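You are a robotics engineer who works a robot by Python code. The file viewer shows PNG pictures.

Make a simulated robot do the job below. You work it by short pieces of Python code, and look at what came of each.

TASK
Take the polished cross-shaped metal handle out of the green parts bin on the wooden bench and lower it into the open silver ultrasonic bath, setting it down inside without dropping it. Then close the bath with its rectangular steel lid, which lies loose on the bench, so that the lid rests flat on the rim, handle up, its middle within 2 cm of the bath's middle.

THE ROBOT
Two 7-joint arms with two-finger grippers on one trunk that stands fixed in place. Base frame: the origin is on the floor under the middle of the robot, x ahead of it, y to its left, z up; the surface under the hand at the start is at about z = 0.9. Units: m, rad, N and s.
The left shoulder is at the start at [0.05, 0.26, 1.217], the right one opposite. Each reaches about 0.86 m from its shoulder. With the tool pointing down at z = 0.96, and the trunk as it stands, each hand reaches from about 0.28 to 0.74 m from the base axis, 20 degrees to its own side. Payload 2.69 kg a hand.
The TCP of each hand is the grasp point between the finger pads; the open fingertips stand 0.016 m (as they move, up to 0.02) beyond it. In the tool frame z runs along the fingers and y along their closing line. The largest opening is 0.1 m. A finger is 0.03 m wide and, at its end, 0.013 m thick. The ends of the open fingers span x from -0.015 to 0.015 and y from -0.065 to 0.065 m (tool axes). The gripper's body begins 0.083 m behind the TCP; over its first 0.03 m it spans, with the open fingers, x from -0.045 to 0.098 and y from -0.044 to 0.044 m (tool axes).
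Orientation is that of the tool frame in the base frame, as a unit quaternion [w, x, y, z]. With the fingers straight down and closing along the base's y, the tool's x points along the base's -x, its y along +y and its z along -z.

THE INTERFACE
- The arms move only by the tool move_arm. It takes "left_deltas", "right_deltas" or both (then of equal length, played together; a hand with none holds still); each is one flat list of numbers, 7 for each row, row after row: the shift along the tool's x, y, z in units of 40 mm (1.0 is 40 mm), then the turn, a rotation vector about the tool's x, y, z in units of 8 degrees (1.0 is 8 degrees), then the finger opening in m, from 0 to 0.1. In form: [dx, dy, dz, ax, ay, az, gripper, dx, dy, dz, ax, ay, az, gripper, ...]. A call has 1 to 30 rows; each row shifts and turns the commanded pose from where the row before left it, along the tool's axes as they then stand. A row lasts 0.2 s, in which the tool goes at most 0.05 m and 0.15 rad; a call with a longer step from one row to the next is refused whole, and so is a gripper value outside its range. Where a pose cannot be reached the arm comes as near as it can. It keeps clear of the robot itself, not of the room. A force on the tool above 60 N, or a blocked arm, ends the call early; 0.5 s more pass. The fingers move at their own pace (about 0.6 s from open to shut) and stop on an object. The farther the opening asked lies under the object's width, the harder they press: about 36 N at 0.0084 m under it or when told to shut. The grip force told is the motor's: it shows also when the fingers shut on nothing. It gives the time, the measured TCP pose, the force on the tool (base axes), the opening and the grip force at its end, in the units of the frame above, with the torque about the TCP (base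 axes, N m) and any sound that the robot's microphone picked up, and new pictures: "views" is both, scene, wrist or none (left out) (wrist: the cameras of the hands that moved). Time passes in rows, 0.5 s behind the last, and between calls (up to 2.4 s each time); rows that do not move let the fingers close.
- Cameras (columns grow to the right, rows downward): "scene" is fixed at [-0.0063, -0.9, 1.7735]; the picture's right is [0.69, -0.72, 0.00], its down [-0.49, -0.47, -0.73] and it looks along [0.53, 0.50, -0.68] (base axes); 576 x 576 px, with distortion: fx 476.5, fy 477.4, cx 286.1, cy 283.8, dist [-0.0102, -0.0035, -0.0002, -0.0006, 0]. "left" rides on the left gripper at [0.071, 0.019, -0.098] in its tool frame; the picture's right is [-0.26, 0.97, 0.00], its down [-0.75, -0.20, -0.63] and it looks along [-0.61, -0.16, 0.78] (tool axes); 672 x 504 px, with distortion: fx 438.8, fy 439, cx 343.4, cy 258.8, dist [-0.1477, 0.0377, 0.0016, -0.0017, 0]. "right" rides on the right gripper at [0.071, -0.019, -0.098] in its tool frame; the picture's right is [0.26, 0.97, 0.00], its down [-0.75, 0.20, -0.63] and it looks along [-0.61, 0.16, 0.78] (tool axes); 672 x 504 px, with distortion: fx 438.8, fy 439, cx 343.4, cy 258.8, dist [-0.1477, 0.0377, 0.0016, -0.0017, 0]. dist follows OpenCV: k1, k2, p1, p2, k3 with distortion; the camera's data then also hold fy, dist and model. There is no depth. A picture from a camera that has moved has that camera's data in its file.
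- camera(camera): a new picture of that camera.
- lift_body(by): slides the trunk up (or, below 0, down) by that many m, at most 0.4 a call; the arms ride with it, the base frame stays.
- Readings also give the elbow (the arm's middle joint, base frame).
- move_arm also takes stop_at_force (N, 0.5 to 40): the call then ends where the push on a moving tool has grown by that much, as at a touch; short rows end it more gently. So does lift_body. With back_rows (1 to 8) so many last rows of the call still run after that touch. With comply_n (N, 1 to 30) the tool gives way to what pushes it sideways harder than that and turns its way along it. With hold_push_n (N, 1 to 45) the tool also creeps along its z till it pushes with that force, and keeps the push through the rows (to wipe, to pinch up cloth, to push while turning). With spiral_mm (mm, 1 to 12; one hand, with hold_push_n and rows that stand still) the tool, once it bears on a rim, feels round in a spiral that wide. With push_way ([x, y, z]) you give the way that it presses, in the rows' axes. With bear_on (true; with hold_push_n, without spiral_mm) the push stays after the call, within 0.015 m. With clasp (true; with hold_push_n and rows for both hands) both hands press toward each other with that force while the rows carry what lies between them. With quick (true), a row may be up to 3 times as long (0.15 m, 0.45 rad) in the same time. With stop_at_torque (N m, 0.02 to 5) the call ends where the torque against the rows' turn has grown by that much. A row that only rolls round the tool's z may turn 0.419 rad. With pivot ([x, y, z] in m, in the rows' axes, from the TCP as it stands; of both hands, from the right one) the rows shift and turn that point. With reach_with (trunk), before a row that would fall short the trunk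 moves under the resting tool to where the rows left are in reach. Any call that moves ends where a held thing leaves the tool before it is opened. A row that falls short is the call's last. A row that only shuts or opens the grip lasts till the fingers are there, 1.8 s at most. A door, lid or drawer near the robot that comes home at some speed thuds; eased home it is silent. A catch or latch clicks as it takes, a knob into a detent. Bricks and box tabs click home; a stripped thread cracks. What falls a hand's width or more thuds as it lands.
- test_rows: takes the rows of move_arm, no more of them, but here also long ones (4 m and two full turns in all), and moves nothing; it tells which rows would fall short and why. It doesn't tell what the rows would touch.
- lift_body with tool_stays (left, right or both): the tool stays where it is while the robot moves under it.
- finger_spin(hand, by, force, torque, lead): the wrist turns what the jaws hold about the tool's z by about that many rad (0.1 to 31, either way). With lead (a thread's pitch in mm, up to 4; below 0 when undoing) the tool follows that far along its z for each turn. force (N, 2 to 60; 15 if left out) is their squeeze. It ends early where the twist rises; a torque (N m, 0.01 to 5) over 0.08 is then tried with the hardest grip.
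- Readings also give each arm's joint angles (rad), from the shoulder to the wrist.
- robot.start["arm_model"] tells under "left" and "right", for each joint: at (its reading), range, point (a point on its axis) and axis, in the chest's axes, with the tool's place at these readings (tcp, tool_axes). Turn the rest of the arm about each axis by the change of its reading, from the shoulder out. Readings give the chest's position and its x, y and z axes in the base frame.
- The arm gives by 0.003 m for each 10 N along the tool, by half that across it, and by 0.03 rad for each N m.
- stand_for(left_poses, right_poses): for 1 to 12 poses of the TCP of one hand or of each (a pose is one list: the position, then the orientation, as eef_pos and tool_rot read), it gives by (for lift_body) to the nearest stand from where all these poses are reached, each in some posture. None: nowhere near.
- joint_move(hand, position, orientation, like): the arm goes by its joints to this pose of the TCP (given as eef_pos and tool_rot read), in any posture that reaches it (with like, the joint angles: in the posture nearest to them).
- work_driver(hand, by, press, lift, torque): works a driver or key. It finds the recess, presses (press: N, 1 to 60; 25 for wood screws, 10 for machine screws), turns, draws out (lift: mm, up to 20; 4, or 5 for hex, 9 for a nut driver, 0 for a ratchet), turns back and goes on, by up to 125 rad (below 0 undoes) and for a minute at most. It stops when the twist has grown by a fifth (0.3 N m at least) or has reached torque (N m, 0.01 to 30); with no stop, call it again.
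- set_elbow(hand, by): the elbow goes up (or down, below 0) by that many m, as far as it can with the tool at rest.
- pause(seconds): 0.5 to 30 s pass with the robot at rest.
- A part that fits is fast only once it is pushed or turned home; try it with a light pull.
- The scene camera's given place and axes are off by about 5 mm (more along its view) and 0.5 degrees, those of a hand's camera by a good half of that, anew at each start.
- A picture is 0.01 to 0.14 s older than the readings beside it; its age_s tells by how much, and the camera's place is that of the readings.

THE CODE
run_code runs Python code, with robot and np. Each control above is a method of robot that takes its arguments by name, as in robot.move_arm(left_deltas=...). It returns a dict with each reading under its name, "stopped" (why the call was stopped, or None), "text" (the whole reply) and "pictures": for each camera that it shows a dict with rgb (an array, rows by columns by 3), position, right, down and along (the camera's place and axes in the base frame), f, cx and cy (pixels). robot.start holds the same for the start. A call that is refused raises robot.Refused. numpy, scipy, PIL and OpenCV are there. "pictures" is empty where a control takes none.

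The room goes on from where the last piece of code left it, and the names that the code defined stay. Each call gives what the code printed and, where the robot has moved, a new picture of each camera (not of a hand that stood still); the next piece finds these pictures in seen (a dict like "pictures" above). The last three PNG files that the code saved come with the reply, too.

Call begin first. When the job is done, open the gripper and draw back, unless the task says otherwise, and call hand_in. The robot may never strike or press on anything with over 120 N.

Request:
begin()

```text
The code runs in /workdir/runs/start0.
clock: 0.0
left_eef_pos: [0.3064, -0.0239, 1.3728]
left_tool_rot: [0.0, -0.001, 1.0, -0.001]
left_contact_force: [0.1, -0.6, 0.9]
left_moment: [0.02, 0.04, 0.04]
left_finger_gap: 0.0999
left_finger_force: 0.0
left_joint angles: [2.279, 0.068, -1.243, 1.382, -0.88, 1.986, -1.553]
left_elbow: [0.298, 0.2653, 1.4359]
right_eef_pos: [0.3097, -0.3196, 1.3061]
right_tool_rot: [0.0, 0.001, 1.0, 0.0]
right_contact_force: [-0.5, -0.4, -0.3]
right_moment: [0.02, 0.01, 0.02]
right_finger_gap: 0.1002
right_finger_force: 0.1
right_joint angles: [0.014, 2.246, 0.621, 1.955, -0.691, 1.77, -2.443]
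right_elbow: [0.0632, -0.509, 1.4344]
trunk travel left (down, up): [-0.275, 0.048]
chest position: [0.0012, 0.0004, 1.2174]
chest axes: [[1.0, -0.0002, 0.0], [0.0002, 1.0, 0.0], [0.0, 0.0, 1.0]]
at 0 s; pictures: scene, right, left
```

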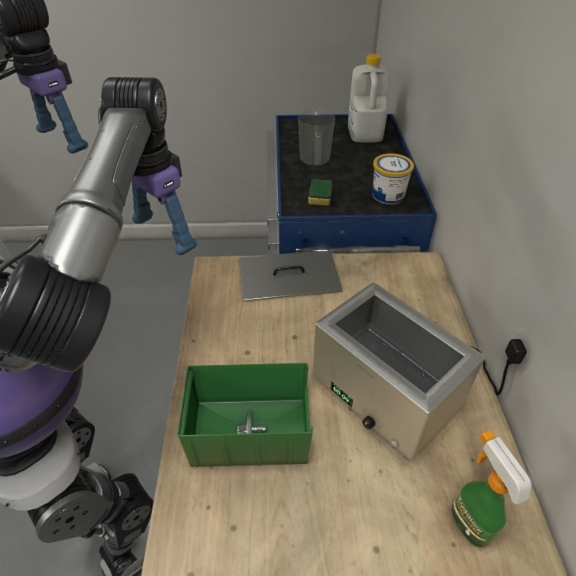

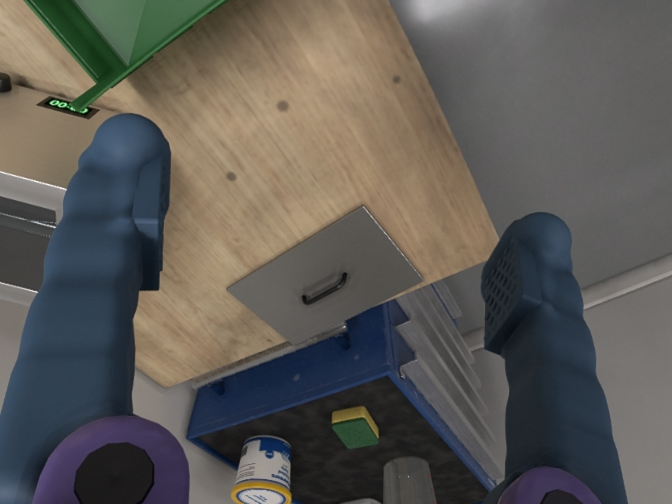

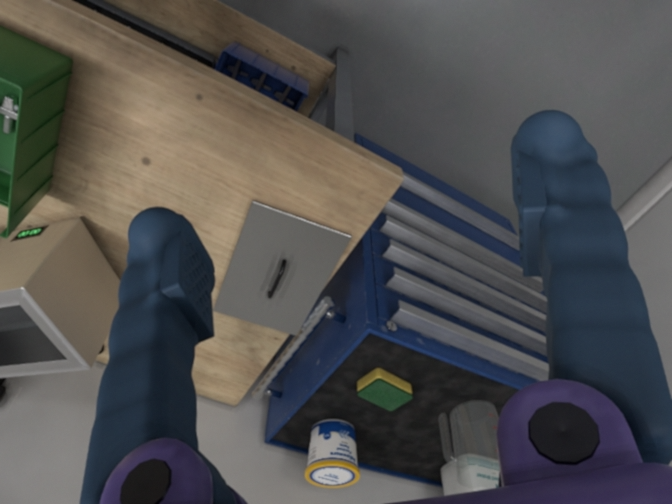

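```python
import numpy as np, cv2, json
from PIL import Image
from scipy.spatial.transform import Rotation as R
st=robot.start
for k,v in st.items():
    if k not in('pictures',): print(k, v if k!='text' else '')
for k,p in st['pictures'].items():
    print(k,{a:b for a,b in p.items() if a!='rgb'})
def save(img,name,crop=None,s=2):
    if crop is not None:
        x0,y0,x1,y1=crop; img=img[y0:y1,x0:x1]
    Image.fromarray(img).resize((int(img.shape[1]*s),int(img.shape[0]*s)),Image.BICUBIC).save(name)
P0=st['pictures']
save(P0['scene']['rgb'],'scene0.png',(160,230,544,500),3)
```

```text
stopped None
text 
clock 0.0
left_eef_pos [0.3064, -0.0239, 1.3728]
left_tool_rot [0.0, -0.001, 1.0, -0.001]
left_contact_force [0.1, -0.6, 0.9]
left_moment [0.02, 0.04, 0.04]
left_finger_gap 0.0999
left_finger_force 0.0
left_joint angles [2.279, 0.068, -1.243, 1.382, -0.88, 1.986, -1.553]
left_elbow [0.298, 0.2653, 1.4359]
right_eef_pos [0.3097, -0.3196, 1.3061]
right_tool_rot [0.0, 0.001, 1.0, 0.0]
right_contact_force [-0.5, -0.4, -0.3]
right_moment [0.02, 0.01, 0.02]
right_finger_gap 0.1002
right_finger_force 0.1
right_joint angles [0.014, 2.246, 0.621, 1.955, -0.691, 1.77, -2.443]
right_elbow [0.0632, -0.509, 1.4344]
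trunk travel left (down, up) [-0.275, 0.048]
chest position [0.0012, 0.0004, 1.2174]
chest axes [[1.0, -0.0002, 0.0], [0.0002, 1.0, 0.0], [0.0, 0.0, 1.0]]
arm_model {'left': {'at': [2.27905, 0.06877, -1.24233, 1.3823, -0.87895, 1.98549, -1.55317], 'range': [[-1.15192, 2.96706], [-0.40143, 2.56563], [-2.56563, 2.56563], [0.03491, 2.51327], [-2.86234, 2.86234], [-2.00713, 2.00713], [-3.00197, 3.00197]], 'point': [[0.05, 0.1914, 0.0], [0.05, 0.26, 0.0], [0.125, 0.2668, 0.0642], [0.2968, 0.2638, 0.2199], [0.3107, 0.175, 0.2729], [0.3073, -0.024, 0.3608], [0.3073, -0.0241, 0.3058]], 'axis': [[0.0, -1.0, 0.0], [-0.6505, 0.0, 0.7595], [-0.7577, -0.0687, -0.6489], [0.6325, -0.3219, -0.7045], [0.0157, 0.9147, -0.4038], [0.9999, -0.0172, -0.0001], [0.0001, 0.0009, 1.0]], 'slides': [False, False, False, False, False, False, False], 'tcp': [0.3073, -0.0242, 0.1558], 'tool_axes': [[-1.0, -0.0005, 0.0001], [-0.0005, 1.0, -0.0009], [-0.0001, -0.0009, -1.0]]}, 'right': {'at': [0.01414, 2.24711, 0.62186, 1.95494, -0.69185, 1.76907, -2.44276], 'range': [[-1.15192, 2.96706], [-0.40143, 2.56563], [-2.56563, 2.56563], [0.03491, 2.51327], [-2.86234, 2.86234], [-2.00713, 2.00713], [-3.00197, 3.00197]], 'point': [[0.05, -0.1914, 0.0], [0.05, -0.26, 0.0], [0.0491, -0.3372, 0.062], [0.0632, -0.5101, 0.2158], [0.1459, -0.4573, 0.2511], [0.3093, -0.3201, 0.2941], [0.3093, -0.3201, 0.2391]], 'axis': [[0.0, -1.0, 0.0], [-0.9999, 0.0, -0.0142], [-0.0089, -0.7799, 0.6258], [-0.5915, 0.5087, 0.6256], [0.7508, 0.6303, 0.1974], [-0.643, 0.7659, 0.0001], [0.0003, 0.0004, -1.0]], 'slides': [False, False, False, False, False, False, False], 'tcp': [0.3094, -0.32, 0.0891], 'tool_axes': [[-1.0, 0.0005, -0.0003], [0.0005, 1.0, 0.0004], [0.0003, 0.0004, -1.0]]}}
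scene {'position': array([-0.0063, -0.9   ,  1.7735]), 'right': array([ 0.6909, -0.723 ,  0.    ]), 'down': array([-0.4936, -0.4717, -0.7306]), 'along': array([ 0.5283,  0.5048, -0.6828]), 'f': 476.5, 'cx': 286.1, 'cy': 283.8, 'fy': 477.4, 'dist': array([-0.0102, -0.0035, -0.0002, -0.0006,  0.    ]), 'model': 'radial', 'age_s': 0.037}
right {'position': array([ 0.2379, -0.3391,  1.4049]), 'right': array([-2.569e-01,  9.664e-01, -1.000e-04]), 'down': array([0.7504, 0.1995, 0.6301]), 'along': array([ 0.609 ,  0.1618, -0.7765]), 'f': 438.8, 'cx': 343.4, 'cy': 258.8, 'fy': 439.0, 'dist': array([-0.1477,  0.0377,  0.0016, -0.0017,  0.    ]), 'model': 'radial', 'age_s': 0.019}
left {'position': array([ 0.2359, -0.0052,  1.4716]), 'right': array([ 0.2574,  0.9662, -0.0013]), 'down': array([ 0.7514, -0.1993,  0.629 ]), 'along': array([ 0.6076, -0.1629, -0.7773]), 'f': 438.8, 'cx': 343.4, 'cy': 258.8, 'fy': 439.0, 'dist': array([-0.1477,  0.0377,  0.0016, -0.0017,  0.    ]), 'model': 'radial', 'age_s': 0.024}
at 0 s; pictures: scene0.png
```

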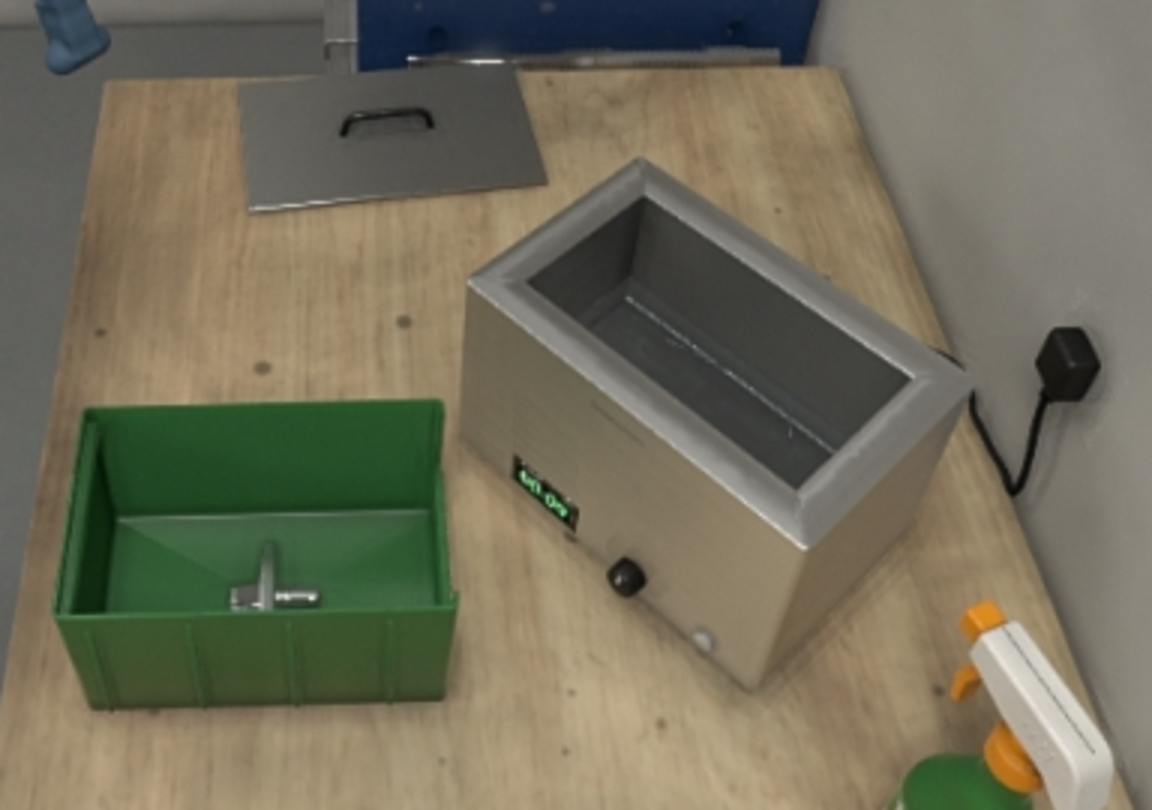

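```python
def Kof(p): return np.array([[p['f'],0,p['cx']],[0,p['fy'],p['cy']],[0,0,1.]])
def Rc(p): return np.array([p['right'],p['down'],p['along']]).T
def ray(p,uv):
    xy=cv2.undistortPointsIter(np.array([[uv]],float),Kof(p),np.array(p['dist'],float),None,None,(3,100,1e-9))[0,0]
    d=Rc(p)@np.array([xy[0],xy[1],1.]); return np.array(p['position'],float),d/np.linalg.norm(d)
def onz(p,uv,z):
    o,d=ray(p,uv); return o+d*(z-o[2])/d[2]
def proj(p,X):
    X=np.atleast_2d(np.array(X,float)); c=(X-p['position'])@Rc(p)
    uv,_=cv2.projectPoints(c,np.zeros(3),np.zeros(3),Kof(p),np.array(p['dist'],float)); return uv[:,0]
def tri(obs):
    A=np.zeros((3,3));b=np.zeros(3);rs=[ray(p,uv) for p,uv in obs]
    for o,d in rs:
        M=np.eye(3)-np.outer(d,d);A+=M;b+=M@o
    X=np.linalg.solve(A,b)
    return X,[float(np.linalg.norm(np.cross(X-o,d))) for o,d in rs]
np.set_printoptions(precision=4,suppress=True,linewidth=150)
S,RR,LL=P0['scene'],P0['right'],P0['left']
sc=lambda u,v:(160+(u+.5)/3-.5,230+(v+.5)/3-.5)
print('lid A',tri([(S,sc(249,211)),(RR,(363,206)),(LL,(252,201))]))
print('lid B',tri([(S,sc(547,184)),(RR,(227,289)),(LL,(213,310))]))
print('lid D',tri([(S,sc(238,84)),(RR,(423,280)),(LL,(351,236))]))
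print('knot',tri([(S,sc(262,368)),(RR,(283,106)),(LL,(146,161))]))
print('knot',tri([(S,sc(100,332)),(RR,(396,79)),(LL,(199,97))]))
print('corner',tri([(S,sc(105,82)),(RR,(500,250)),(LL,(403,173))]))
print('bath c',tri([(S,sc(468,280)),(LL,(22,289))]))
print('bath c',tri([(S,sc(641,157)),(LL,(89,368))]))
print('handle',tri([(S,sc(266,596)),(LL,(8,110))]))
print('bin',tri([(S,sc(85,409)),(LL,(22,87))]))
print('bin',tri([(S,sc(443,400)),(LL,(7,235)),(RR,(76,106))]))
save(RR['rgb'],'r0.png',(0,0,672,504),2)
save(LL['rgb'],'l0.png',(0,0,672,504),2)
```

```text
lid A (array([ 0.5342, -0.2293,  0.9113]), [0.0057157457138353384, 0.005216497677882113, 0.0036801671385671936])
lid B (array([ 0.735 , -0.3911,  0.9098]), [0.006518487572854038, 0.005229212377267007, 0.004072732222581073])
lid D (array([ 0.6373, -0.102 ,  0.9119]), [0.008316012111972644, 0.006662263674340896, 0.005104318052438112])
knot (array([ 0.4295, -0.357 ,  0.9063]), [0.005096486255417934, 0.005471102972399968, 0.0036118514067279887])
knot (array([ 0.3657, -0.2396,  0.9071]), [0.005200948053447791, 0.006046558307792014, 0.003426199078820438])
corner (array([ 0.5574, -0.0034,  0.9022]), [0.010907580731902589, 0.009457889260713899, 0.008979856938854149])
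bath c (array([ 0.4838, -0.509 ,  1.0826]), [0.0028148095383923157, 0.0028148095383921804])
bath c (array([ 0.6538, -0.5222,  1.0833]), [0.004681381430745291, 0.004681381430745334])
handle (array([ 0.2976, -0.5023,  0.916 ]), [0.00316408852650156, 0.0031640885265014737])
bin (array([ 0.2693, -0.3706,  1.0257]), [0.002565923178695263, 0.0025659231786953353])
bin (array([ 0.4284, -0.5375,  1.0264]), [0.007655777391183487, 0.005970982974732373, 0.007785340661242905])
at 0 s; pictures: r0.png, l0.png
```

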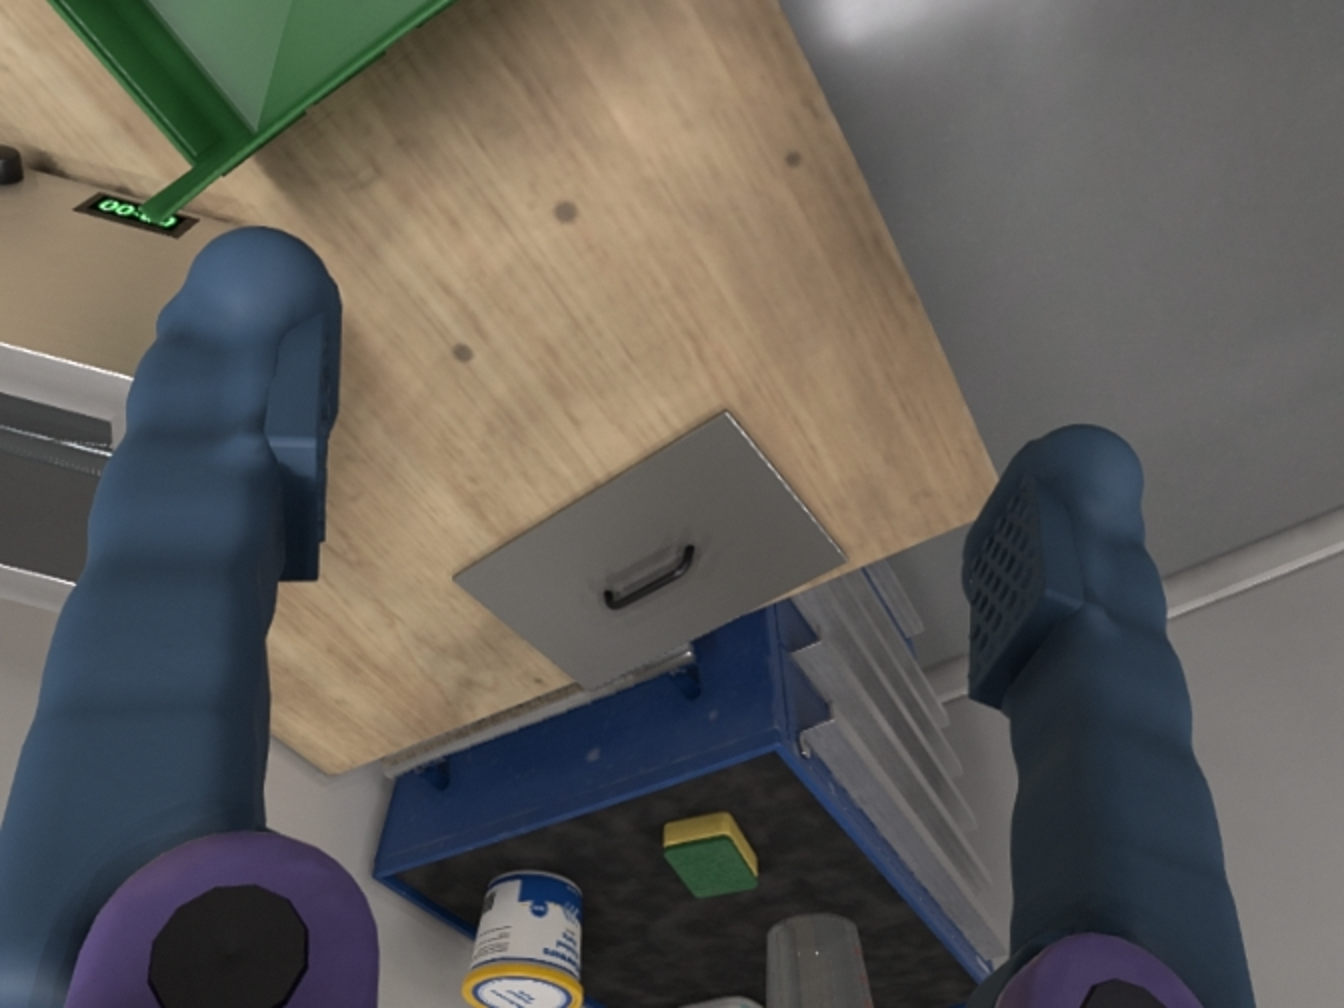

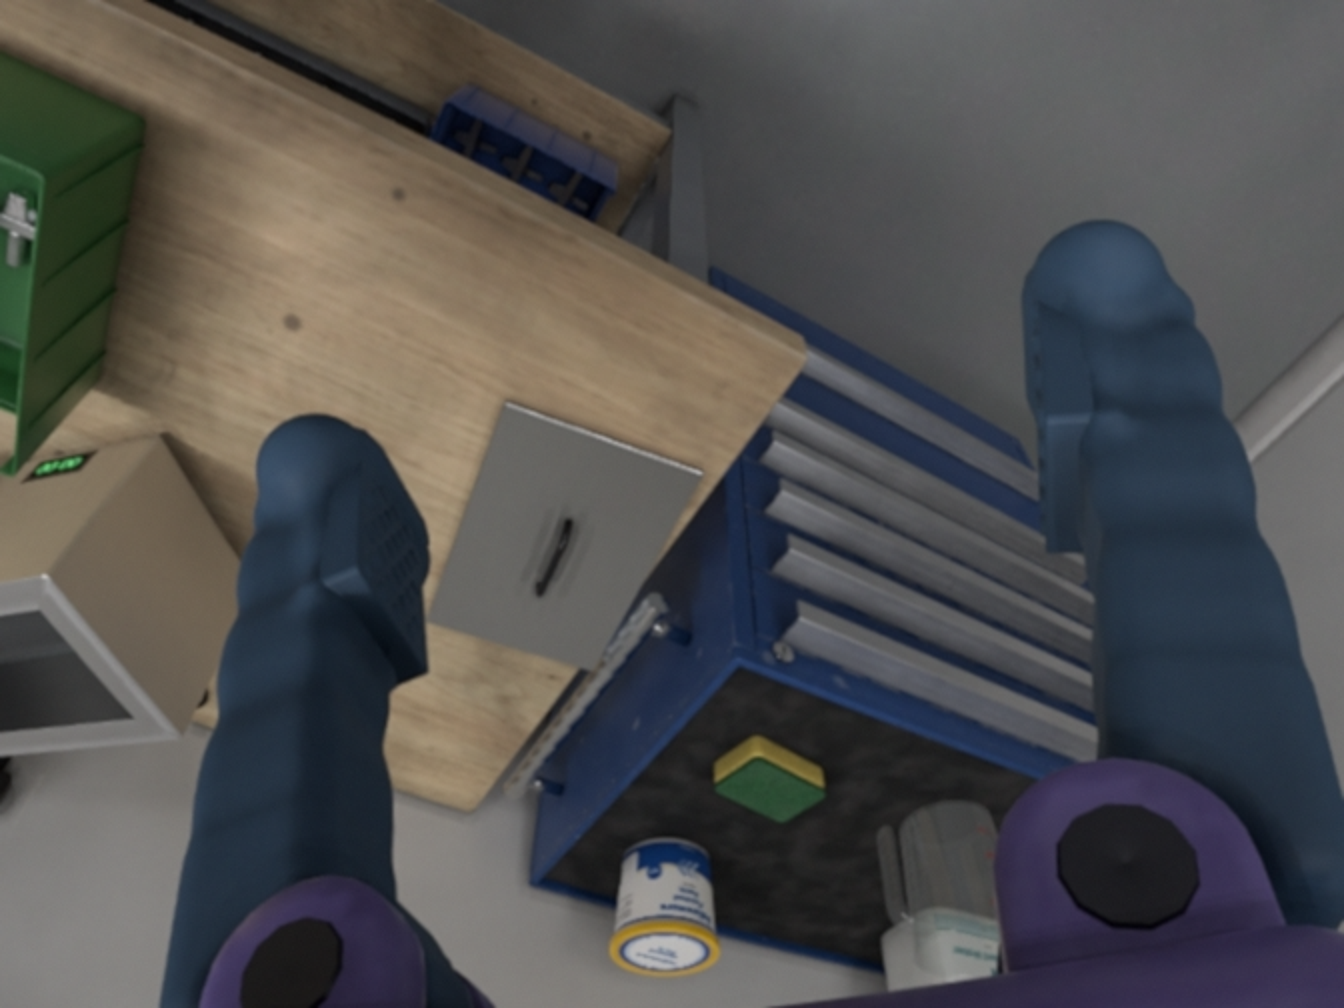

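```python
for n,uv in dict(a=(468,280),b=(641,157),c=(974,375),d=(805,547),ia=(526,281),ib=(645,195),ic=(910,377),id=(799,492)).items(): print('bath',n,onz(S,sc(*uv),1.08))
for n,uv in dict(a=(85,409),b=(443,400),c=(457,600),d=(55,614)).items(): print('bin',n,onz(S,sc(*uv),1.022))
for n,uv in dict(a=(249,211),b=(547,184),c=(513,63),d=(238,84),h1=(342,134),h2=(431,126)).items(): print('lid',n,onz(S,sc(*uv),.908))
print('spray',onz(S,(478,530),.9), 'wallplug',onz(S,(500,395),.9))
state={k:v for k,v in st.items()}
def upd(r):
    for k,v in r.items():
        if k!='pictures': state[k]=v
    return r
def q2R(q): return R.from_quat([q[1],q[2],q[3],q[0]])
def R2q(r):
    q=r.as_quat(); return [float(q[3]),float(q[0]),float(q[1]),float(q[2])]
def pose(h='right'): return np.array(state[h+'_eef_pos'],float),q2R(state[h+'_tool_rot'])
def down(yaw,tilt=0,roll=0):
    # yaw: heading of the tool's -x in base (deg); tilt about tool y; roll about tool x
    return R.from_euler('z',yaw,degrees=True)*q2R([0,0,1,0])*R.from_euler('y',tilt,degrees=True)*R.from_euler('x',roll,degrees=True)
def mkrows(p0,r0,p1,r1,g,step=0.03,astep=0.1,n=None):
    p1=np.array(p1,float); rv=(r0.inv()*r1).as_rotvec()
    if n is None: n=max(1,int(np.ceil(max(np.linalg.norm(p1-p0)/step,np.linalg.norm(rv)/astep))))
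    rows=[];r=r0
    for i in range(n):
        d=r.inv().apply((p1-p0)/n)
        rows.append(list(d/0.04)+list(np.degrees(rv/n)/8)+[g]); r=r*R.from_rotvec(rv/n)
    return rows
flat=lambda rows:[float(x) for r in rows for x in r]
def show(r,h='right'):
    print('stopped:',r.get('stopped'),'| pos',r[h+'_eef_pos'],'rot',r[h+'_tool_rot'],'F',r[h+'_contact_force'],'M',r[h+'_moment'],'gap',r[h+'_finger_gap'],'gf',r[h+'_finger_force'],'\n  q',r[h+'_joint angles'],'elbow',r[h+'_elbow'],'chest',r.get('chest position'))
    ex=[l for l in r['text'].split('\n') if not l.startswith(('left_','right_','chest','trunk','clock'))]
    if ex: print('  ',ex)
def test(p1,r1,g=0.1,h='right',**k):
    p0,r0=pose(h); rows=mkrows(p0,r0,p1,r1,g,**k)
    return robot.test_rows(**{h+'_deltas':flat(rows)})['text']
def go(p1,r1=None,g=0.1,h='right',step=0.03,astep=0.1,n=None,**kw):
    p0,r0=pose(h)
    if r1 is None: r1=r0
    rows=mkrows(p0,r0,p1,r1,g,step,astep,n)
    for i in range(0,len(rows),30):
        r=upd(robot.move_arm(**{h+'_deltas':flat(rows[i:i+30])},**kw))
        if r['stopped']: break
    show(r,h); return r
for yaw in(-90,-45,0,45):
  print(yaw,test([0.3,-0.5,1.2],down(yaw)))
print(robot.stand_for(right_poses=[[0.3,-0.5,0.92]+R2q(down(-45)),[0.56,-0.65,1.0]+R2q(down(0)),[0.56,-0.65,1.2]+R2q(down(0)),[0.69,-0.25,0.93]+R2q(down(45))])['text'])
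```

```text
bath a [ 0.4891 -0.5068  1.08  ]
bath b [ 0.6634 -0.5185  1.08  ]
bath c [ 0.6447 -0.7836  1.08  ]
bath d [ 0.4682 -0.7723  1.08  ]
bath ia [ 0.5146 -0.5347  1.08  ]
bath ib [ 0.6338 -0.5435  1.08  ]
bath ic [ 0.6161 -0.7557  1.08  ]
bath id [ 0.497  -0.7507  1.08  ]
bin a [ 0.2734 -0.368   1.022 ]
bin b [ 0.4397 -0.5315  1.022 ]
bin c [ 0.3378 -0.6337  1.022 ]
bin d [ 0.171  -0.4722  1.022 ]
lid a [ 0.5424 -0.2215  0.908 ]
lid b [ 0.7446 -0.385   0.908 ]
lid c [ 0.8525 -0.2566  0.908 ]
lid d [ 0.6495 -0.0893  0.908 ]
lid h1 [ 0.6672 -0.2097  0.908 ]
lid h2 [ 0.731  -0.2607  0.908 ]
spray [ 0.448  -0.9271  0.9   ] wallplug [ 0.7348 -0.8297  0.9   ]
-90 every row is in reach
-45 every row is in reach
0 every row is in reach
45 right hand would fall short: row 5, 6, 7, 8 (row 5: joint 6, 7 at its end (1 is at the shoulder); short by 0.004 m and 0.017 rad; another posture of the arm reaches the last pose; with reach_with the robot looks for a place from which the rows are in reach)
by: None
at 0 s; pictures: scene
```

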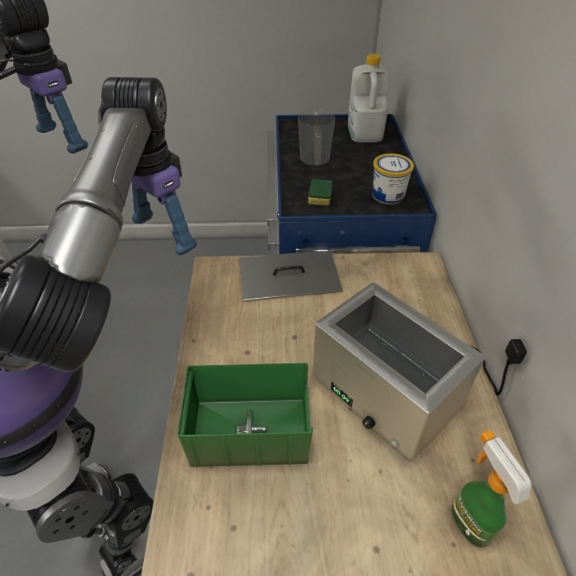

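```python
AM=st['arm_model']
def fk(q,h='right',chest=None,full=False):
    m=AM[h]; chest=np.array(state['chest position'] if chest is None else chest)
    Rt=np.eye(3);t=np.zeros(3);pts=[]
    for i in range(7):
        a=np.array(m['axis'][i]);a=a/np.linalg.norm(a);p=np.array(m['point'][i])
        pts.append(Rt@p+t+chest)
        Ri=R.from_rotvec(a*(q[i]-m['at'][i])).as_matrix()
        t=t+Rt@(p-Ri@p);Rt=Rt@Ri
    P=Rt@np.array(m['tcp'])+t+chest; Rr=R.from_matrix(Rt@np.array(m['tool_axes']).T)
    return (P,Rr,pts) if full else (P,Rr)
from scipy.optimize import least_squares
def ik(p,r,q0=None,h='right',chest=None,w=0.003):
    q0=np.array(state[h+'_joint angles'] if q0 is None else q0);rg=np.array(AM[h]['range'])
    def f(q):
        P,Rr=fk(q,h,chest);return np.r_[P-p,0.2*(r.inv()*Rr).as_rotvec(),w*(q-q0)*0.3]
    s=least_squares(f,np.clip(q0,rg[:,0]+.03,rg[:,1]-.03),bounds=(rg[:,0]+.02,rg[:,1]-.02))
    e=f(s.x);return s.x,np.linalg.norm(e[:3]),np.linalg.norm(e[3:6])/.2
print(fk(state['right_joint angles'])[0])
for n,p,y in [('bin',[0.3,-0.5,0.92],-45),('bath in',[0.56,-0.65,1.0],0),('bath in',[0.56,-0.65,.97],0),('bath up',[0.56,-0.65,1.2],0),('bath rim',[0.56,-0.65,1.11],0),('lid',[0.69,-0.25,0.93],45),('lid',[0.69,-0.25,0.93],-45),('lid',[0.69,-0.25,0.93],-135)]:
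    print(n,p,y,robot.stand_for(right_poses=[p+R2q(down(y))])['text'].split('\n')[0], ik(np.array(p),down(y)))
```

```text
[ 0.3104 -0.3198  1.3062]
bin [0.3, -0.5, 0.92] -45 by: 0.0 (array([-0.1491,  2.0662, -0.5582,  2.1003, -1.4062,  0.7321, -2.0097]), np.float64(7.717565019229796e-06), np.float64(7.315275911202859e-05))
bath in [0.56, -0.65, 1.0] 0 by: None (array([-1.1319,  2.0769,  0.7675,  1.1202, -1.3884,  1.1892, -2.982 ]), np.float64(0.03132460024308038), np.float64(0.2812553665168647))
bath in [0.56, -0.65, 0.97] 0 by: None (array([-1.1319,  2.1043,  0.6504,  1.1321, -1.3345,  1.081 , -2.982 ]), np.float64(0.03195589558654738), np.float64(0.28220758629961856))
bath up [0.56, -0.65, 1.2] 0 by: None (array([-1.0317,  2.0804,  1.2468,  1.0026, -1.5701,  1.6892, -2.982 ]), np.float64(0.04361574022798945), np.float64(0.33284362437492593))
bath rim [0.56, -0.65, 1.11] 0 by: None (array([-1.1319,  2.0404,  1.1447,  1.0687, -1.538 ,  1.5214, -2.982 ]), np.float64(0.03549300214537111), np.float64(0.2980904427583101))
lid [0.69, -0.25, 0.93] 45 by: None (array([-1.1319,  2.5456,  0.6855,  1.5387, -1.4058,  0.6923, -2.982 ]), np.float64(0.08587457549102231), np.float64(0.3913729294353556))
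lid [0.69, -0.25, 0.93] -45 by: None (array([-1.1319,  2.5456,  0.6641,  1.4267, -1.0767,  0.7259, -1.8227]), np.float64(0.08842760384424064), np.float64(0.31116111561949283))
lid [0.69, -0.25, 0.93] -135 by: None (array([-1.1319,  2.5456,  0.6642,  1.4267, -1.0767,  0.7258, -0.2519]), np.float64(0.08846118286392289), np.float64(0.3113844281380967))
at 0 s; pictures: scene
```

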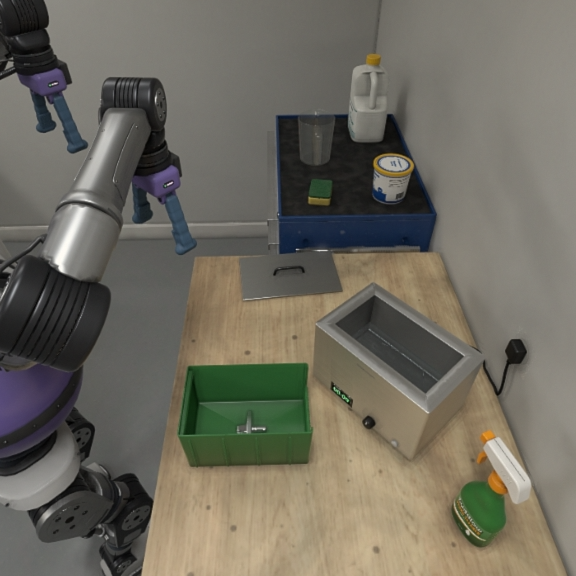

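```python
for h in('right','left'):
    P,Rr,pts=fk(state[h+'_joint angles'],h,full=True)
    print(h,np.array(pts))
best=0
for q4 in np.linspace(0.035,1,20):
    q=np.array(state['right_joint angles']);q[3]=q4
    P,Rr,pts=fk(q,full=True);print(round(q4,2),round(np.linalg.norm(pts[5]-pts[1]),4),end='; ')
print()
rng=np.random.default_rng(0)
def ikms(p,r,h='right',chest=None,n=12):
    rg=np.array(AM[h]['range']);out=[]
    for i in range(n):
        q0=rng.uniform(rg[:,0],rg[:,1]); q,e1,e2=ik(np.array(p),r,q0,h,chest,w=0.0005);out.append((e1+.2*e2,q))
    out.sort(key=lambda x:x[0]);return out
for n,p,y in [('bath in',[0.56,-0.65,1.0],-94),('bath rim',[0.56,-0.65,1.11],-94),('lid',[0.69,-0.245,0.93],-39)]:
    for t in (0,-10,-20,-30,10,20):
        r=down(y,t); print(n,t,r.apply([0,0,1]),robot.stand_for(right_poses=[p+R2q(r)])['text'].split('\n')[0])
```

```text
right [[ 0.0512 -0.191   1.2174]
 [ 0.0512 -0.2596  1.2174]
 [ 0.0503 -0.3369  1.2793]
 [ 0.0644 -0.5099  1.4329]
 [ 0.1472 -0.4572  1.4682]
 [ 0.3107 -0.3202  1.5112]
 [ 0.3106 -0.3201  1.4562]]
left [[ 0.0512  0.1918  1.2174]
 [ 0.0512  0.2604  1.2174]
 [ 0.1262  0.2671  1.2816]
 [ 0.298   0.2639  1.4373]
 [ 0.3119  0.1751  1.4902]
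 [ 0.3086 -0.024   1.5779]
 [ 0.3086 -0.024   1.5229]]
0.04 0.6506; 0.09 0.6511; 0.14 0.6512; 0.19 0.6509; 0.24 0.6501; 0.29 0.649; 0.34 0.6474; 0.39 0.6454; 0.44 0.643; 0.49 0.6402; 0.54 0.6369; 0.59 0.6333; 0.64 0.6292; 0.7 0.6247; 0.75 0.6199; 0.8 0.6146; 0.85 0.6089; 0.9 0.6029; 0.95 0.5964; 1.0 0.5896; 
bath in 0 [ 0.  0. -1.] by: None
bath in -10 [-0.0121 -0.1732 -0.9848] by: None
bath in -20 [-0.0239 -0.3412 -0.9397] by: 0.0
bath in -30 [-0.0349 -0.4988 -0.866 ] by: 0.0
bath in 10 [ 0.0121  0.1732 -0.9848] by: None
bath in 20 [ 0.0239  0.3412 -0.9397] by: None
bath rim 0 [ 0.  0. -1.] by: None
bath rim -10 [-0.0121 -0.1732 -0.9848] by: None
bath rim -20 [-0.0239 -0.3412 -0.9397] by: 0.0
bath rim -30 [-0.0349 -0.4988 -0.866 ] by: 0.0
bath rim 10 [ 0.0121  0.1732 -0.9848] by: None
bath rim 20 [ 0.0239  0.3412 -0.9397] by: None
lid 0 [ 0.  0. -1.] by: None
lid -10 [ 0.1349 -0.1093 -0.9848] by: -0.1
lid -20 [ 0.2658 -0.2152 -0.9397] by: -0.1
lid -30 [ 0.3886 -0.3147 -0.866 ] by: -0.1
lid 10 [-0.1349  0.1093 -0.9848] by: None
lid 20 [-0.2658  0.2152 -0.9397] by: None
at 0 s; pictures: scene
```

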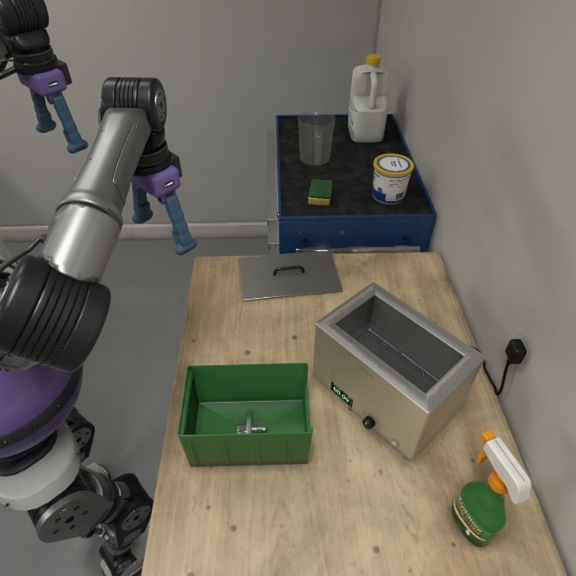

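```python
print(test([0.25,-0.47,1.2],down(-45,10)))
r=go([0.25,-0.47,1.2],down(-45,10),views='both')
V={};V['b1']=r['pictures']['right']
save(V['b1']['rgb'],'b1.png',None,2)
```

```text
every row is in reach
stopped: None | pos [0.2489, -0.4697, 1.1991] rot [-0.081, 0.381, 0.921, 0.036] F [-0.3, 0.8, 0.9] M [0.0, -0.06, -0.01] gap 0.1002 gf 0.1 
  q [0.653, 2.149, -0.396, 2.04, -0.867, 1.738, -2.147] elbow [-0.0416, -0.5425, 1.365] chest [0.0012, 0.0006, 1.2177]
   ["right joints allow a turn about the tool's z of: [5.411, -1.047]"]
at 2 s; pictures: scene, right, b1.png
```

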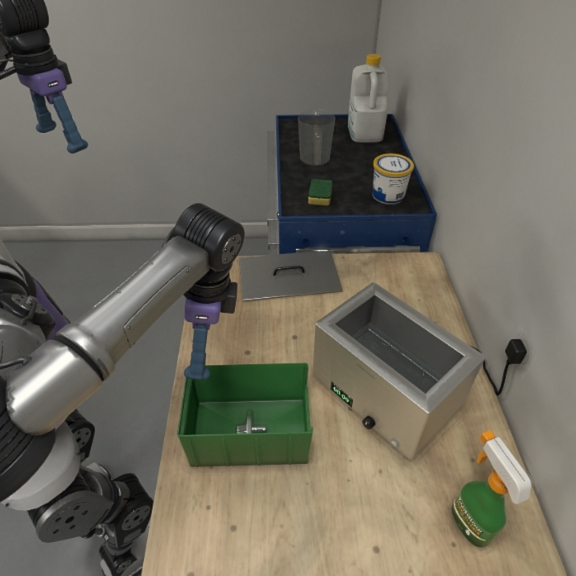

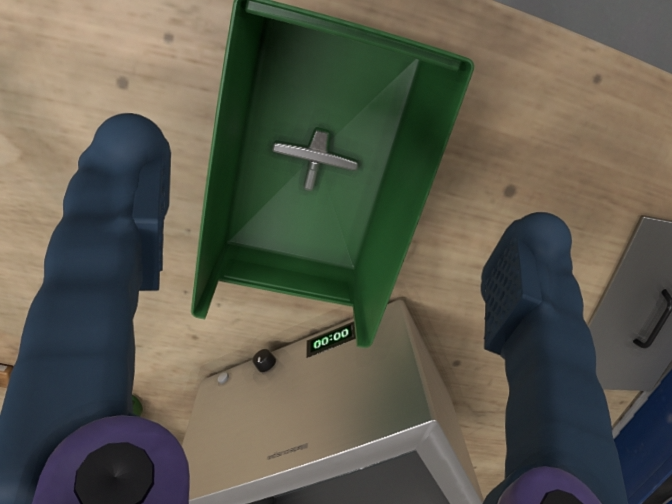

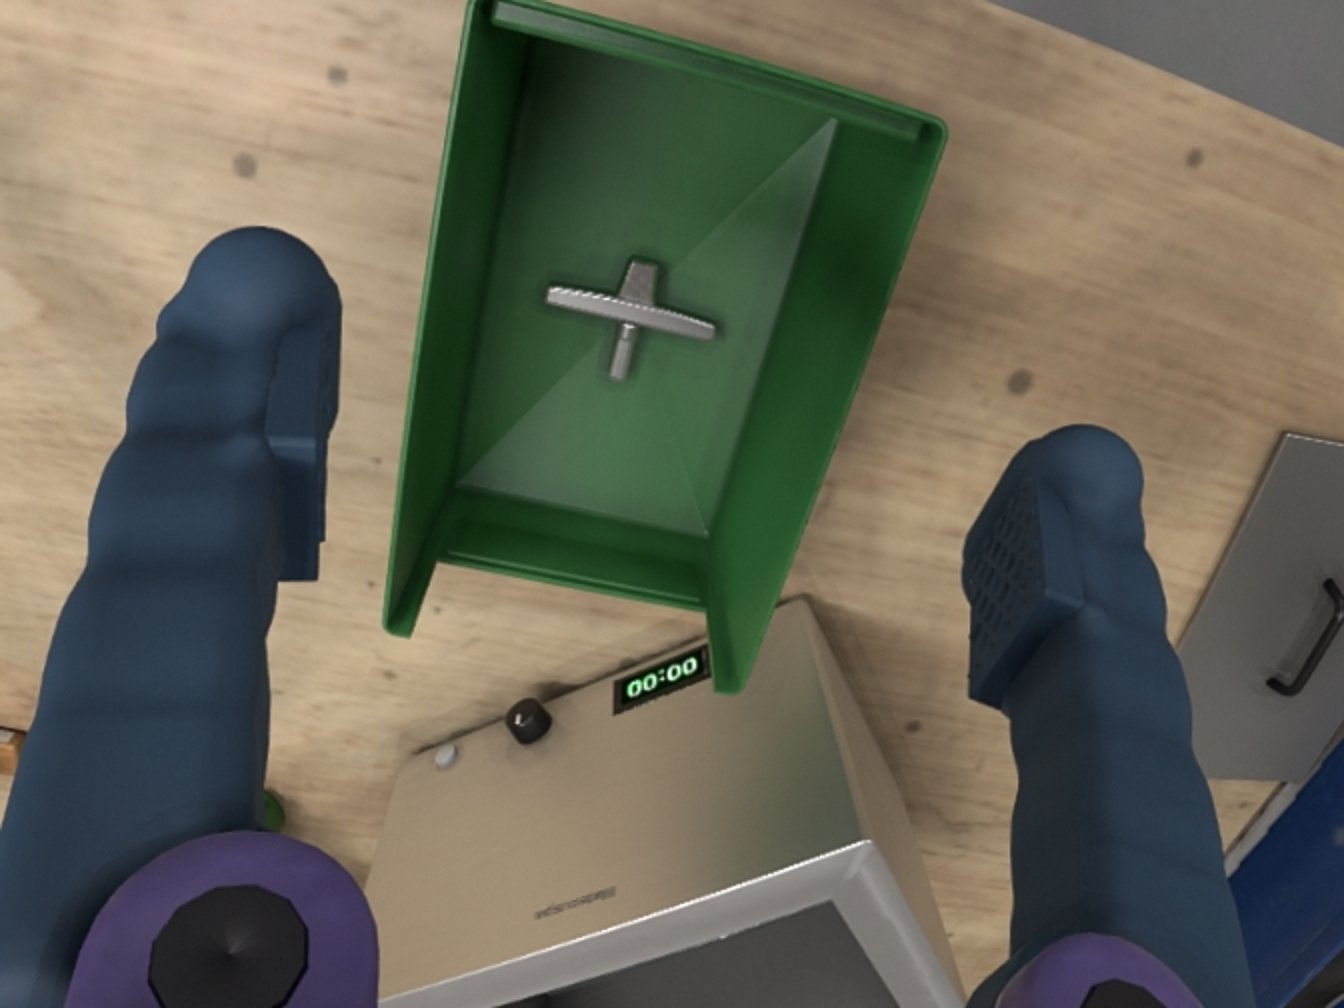

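```python
save(V['b1']['rgb'],'b1z.png',(255,110,375,210),8)
print(test([0.46,-0.60,1.26],down(-45,0)))
r=go([0.46,-0.60,1.26],down(-45,0),views='both')
V['t1']=r['pictures']['right']
save(V['t1']['rgb'],'t1.png',None,2)
```

```text
every row is in reach
stopped: None | pos [0.4625, -0.598, 1.2606] rot [-0.002, 0.382, 0.924, -0.002] F [0.3, -0.1, -0.5] M [0.03, -0.04, -0.02] gap 0.1002 gf 0.0 
  q [-0.442, 2.288, 0.288, 1.005, -0.901, 1.712, -2.608] elbow [0.1625, -0.5025, 1.4087] chest [-0.0001, -0.0, 1.2179]
   ["right joints allow a turn about the tool's z of: [5.76, -0.349]"]
at 5 s; pictures: scene, right, b1z.png, t1.png
```

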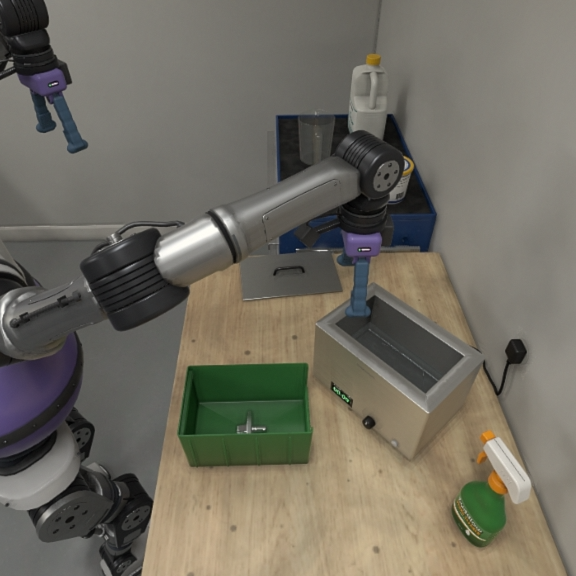

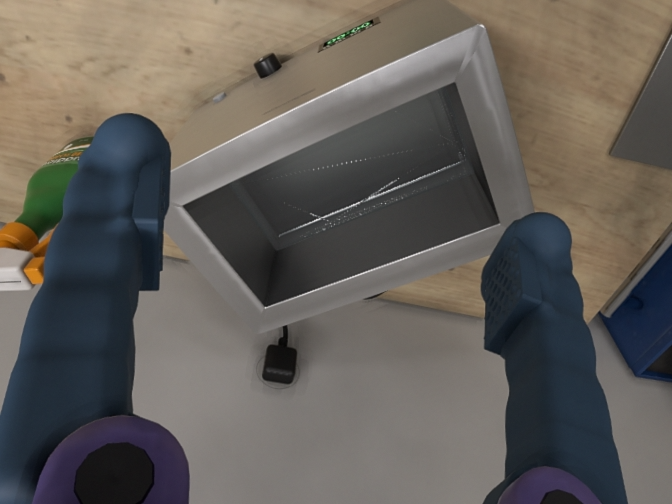

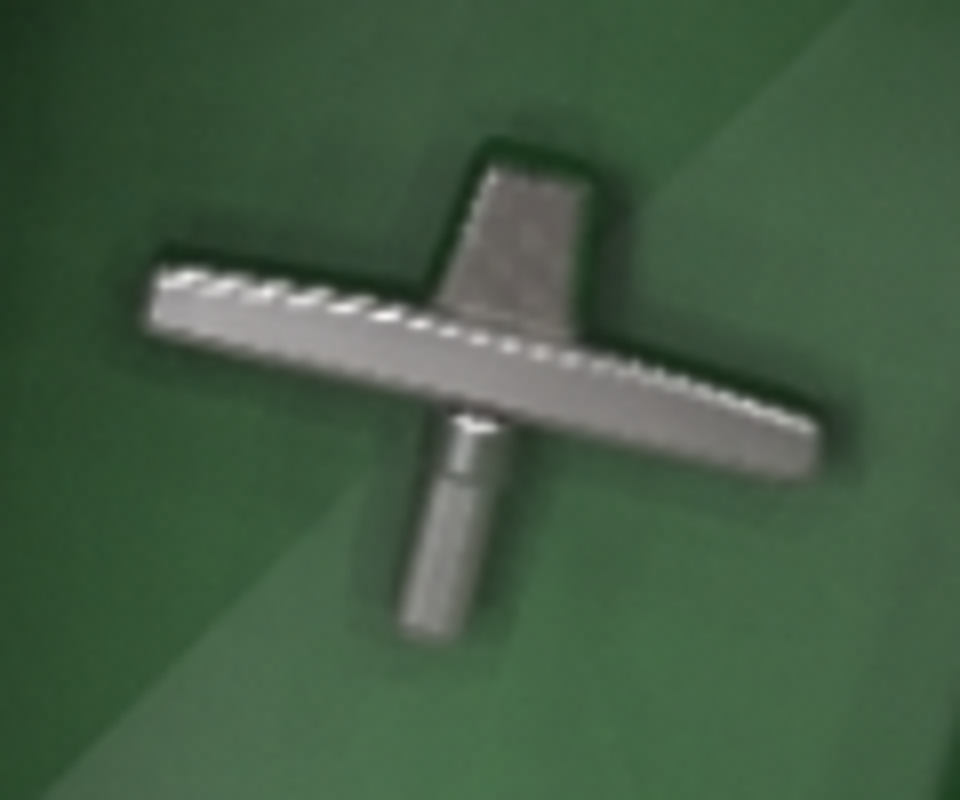

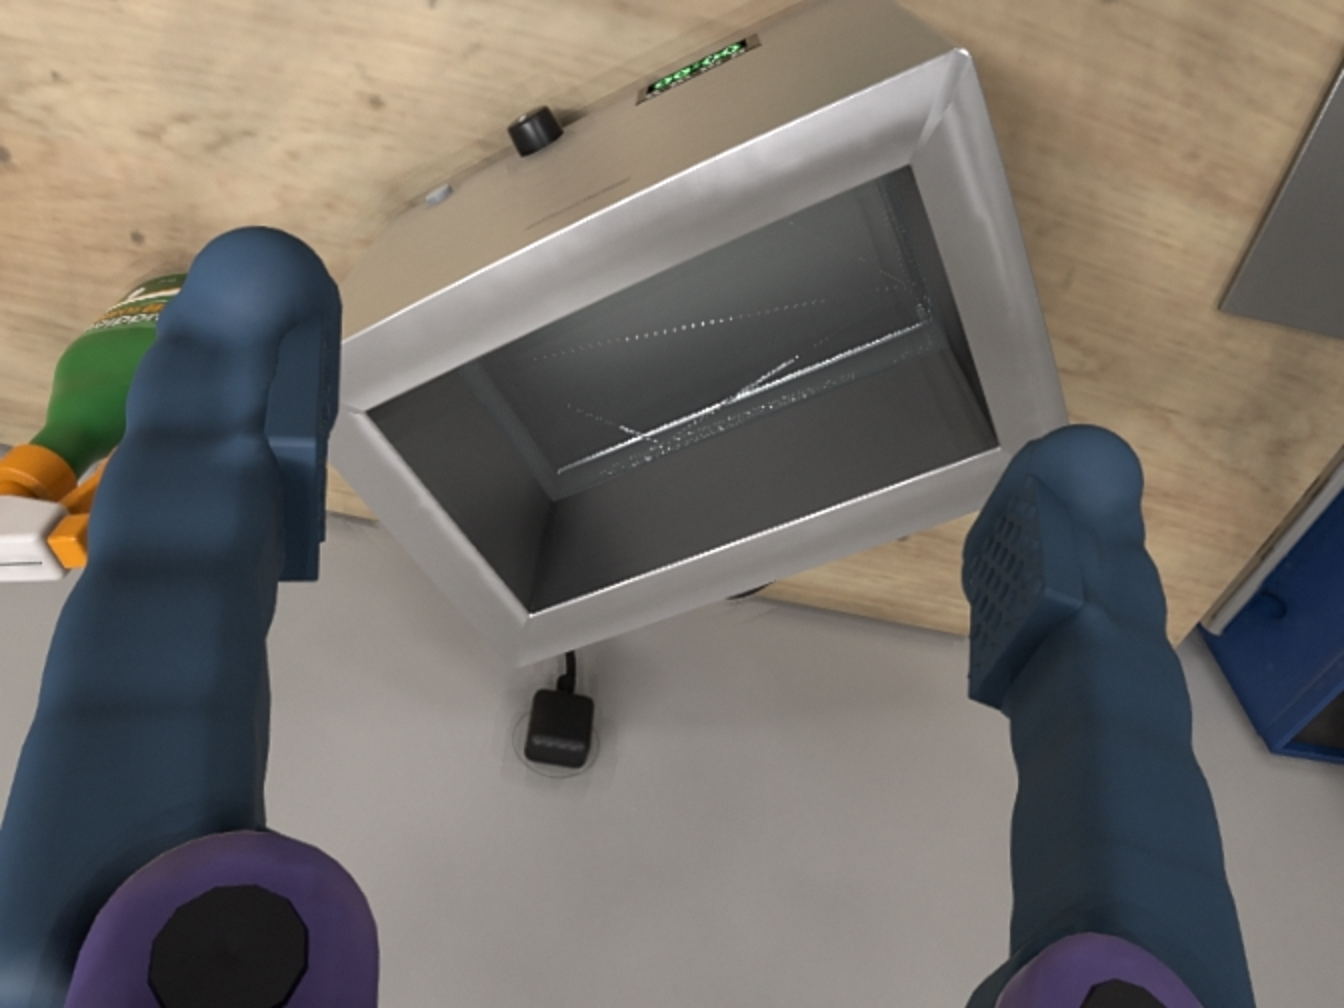

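```python
save(r['pictures']['scene']['rgb'],'g.png',(270,110,450,330),5)
print(test([0.55,-0.56,1.22],down(-94,-5)))
r=go([0.55,-0.56,1.22],down(-94,-5),views='both')
V['t2']=r['pictures']['right']
save(V['t2']['rgb'],'t2.png',None,2)
save(r['pictures']['scene']['rgb'],'g2.png',(290,110,470,330),5)
```

```text
every row is in reach
stopped: None | pos [0.5482, -0.5603, 1.2202] rot [0.031, 0.732, 0.679, -0.031] F [-1.0, 0.2, 0.2] M [0.02, 0.05, 0.03] gap 0.1002 gf 0.1 
  q [-0.74, 2.461, 0.363, 0.843, -0.827, 1.588, -1.716] elbow [0.2377, -0.4643, 1.3966] chest [-0.0001, 0.0001, 1.2181]
   ["right joints allow a turn about the tool's z of: [4.712, -1.222]"]
at 7 s; pictures: scene, right, g.png, t2.png, g2.png
```

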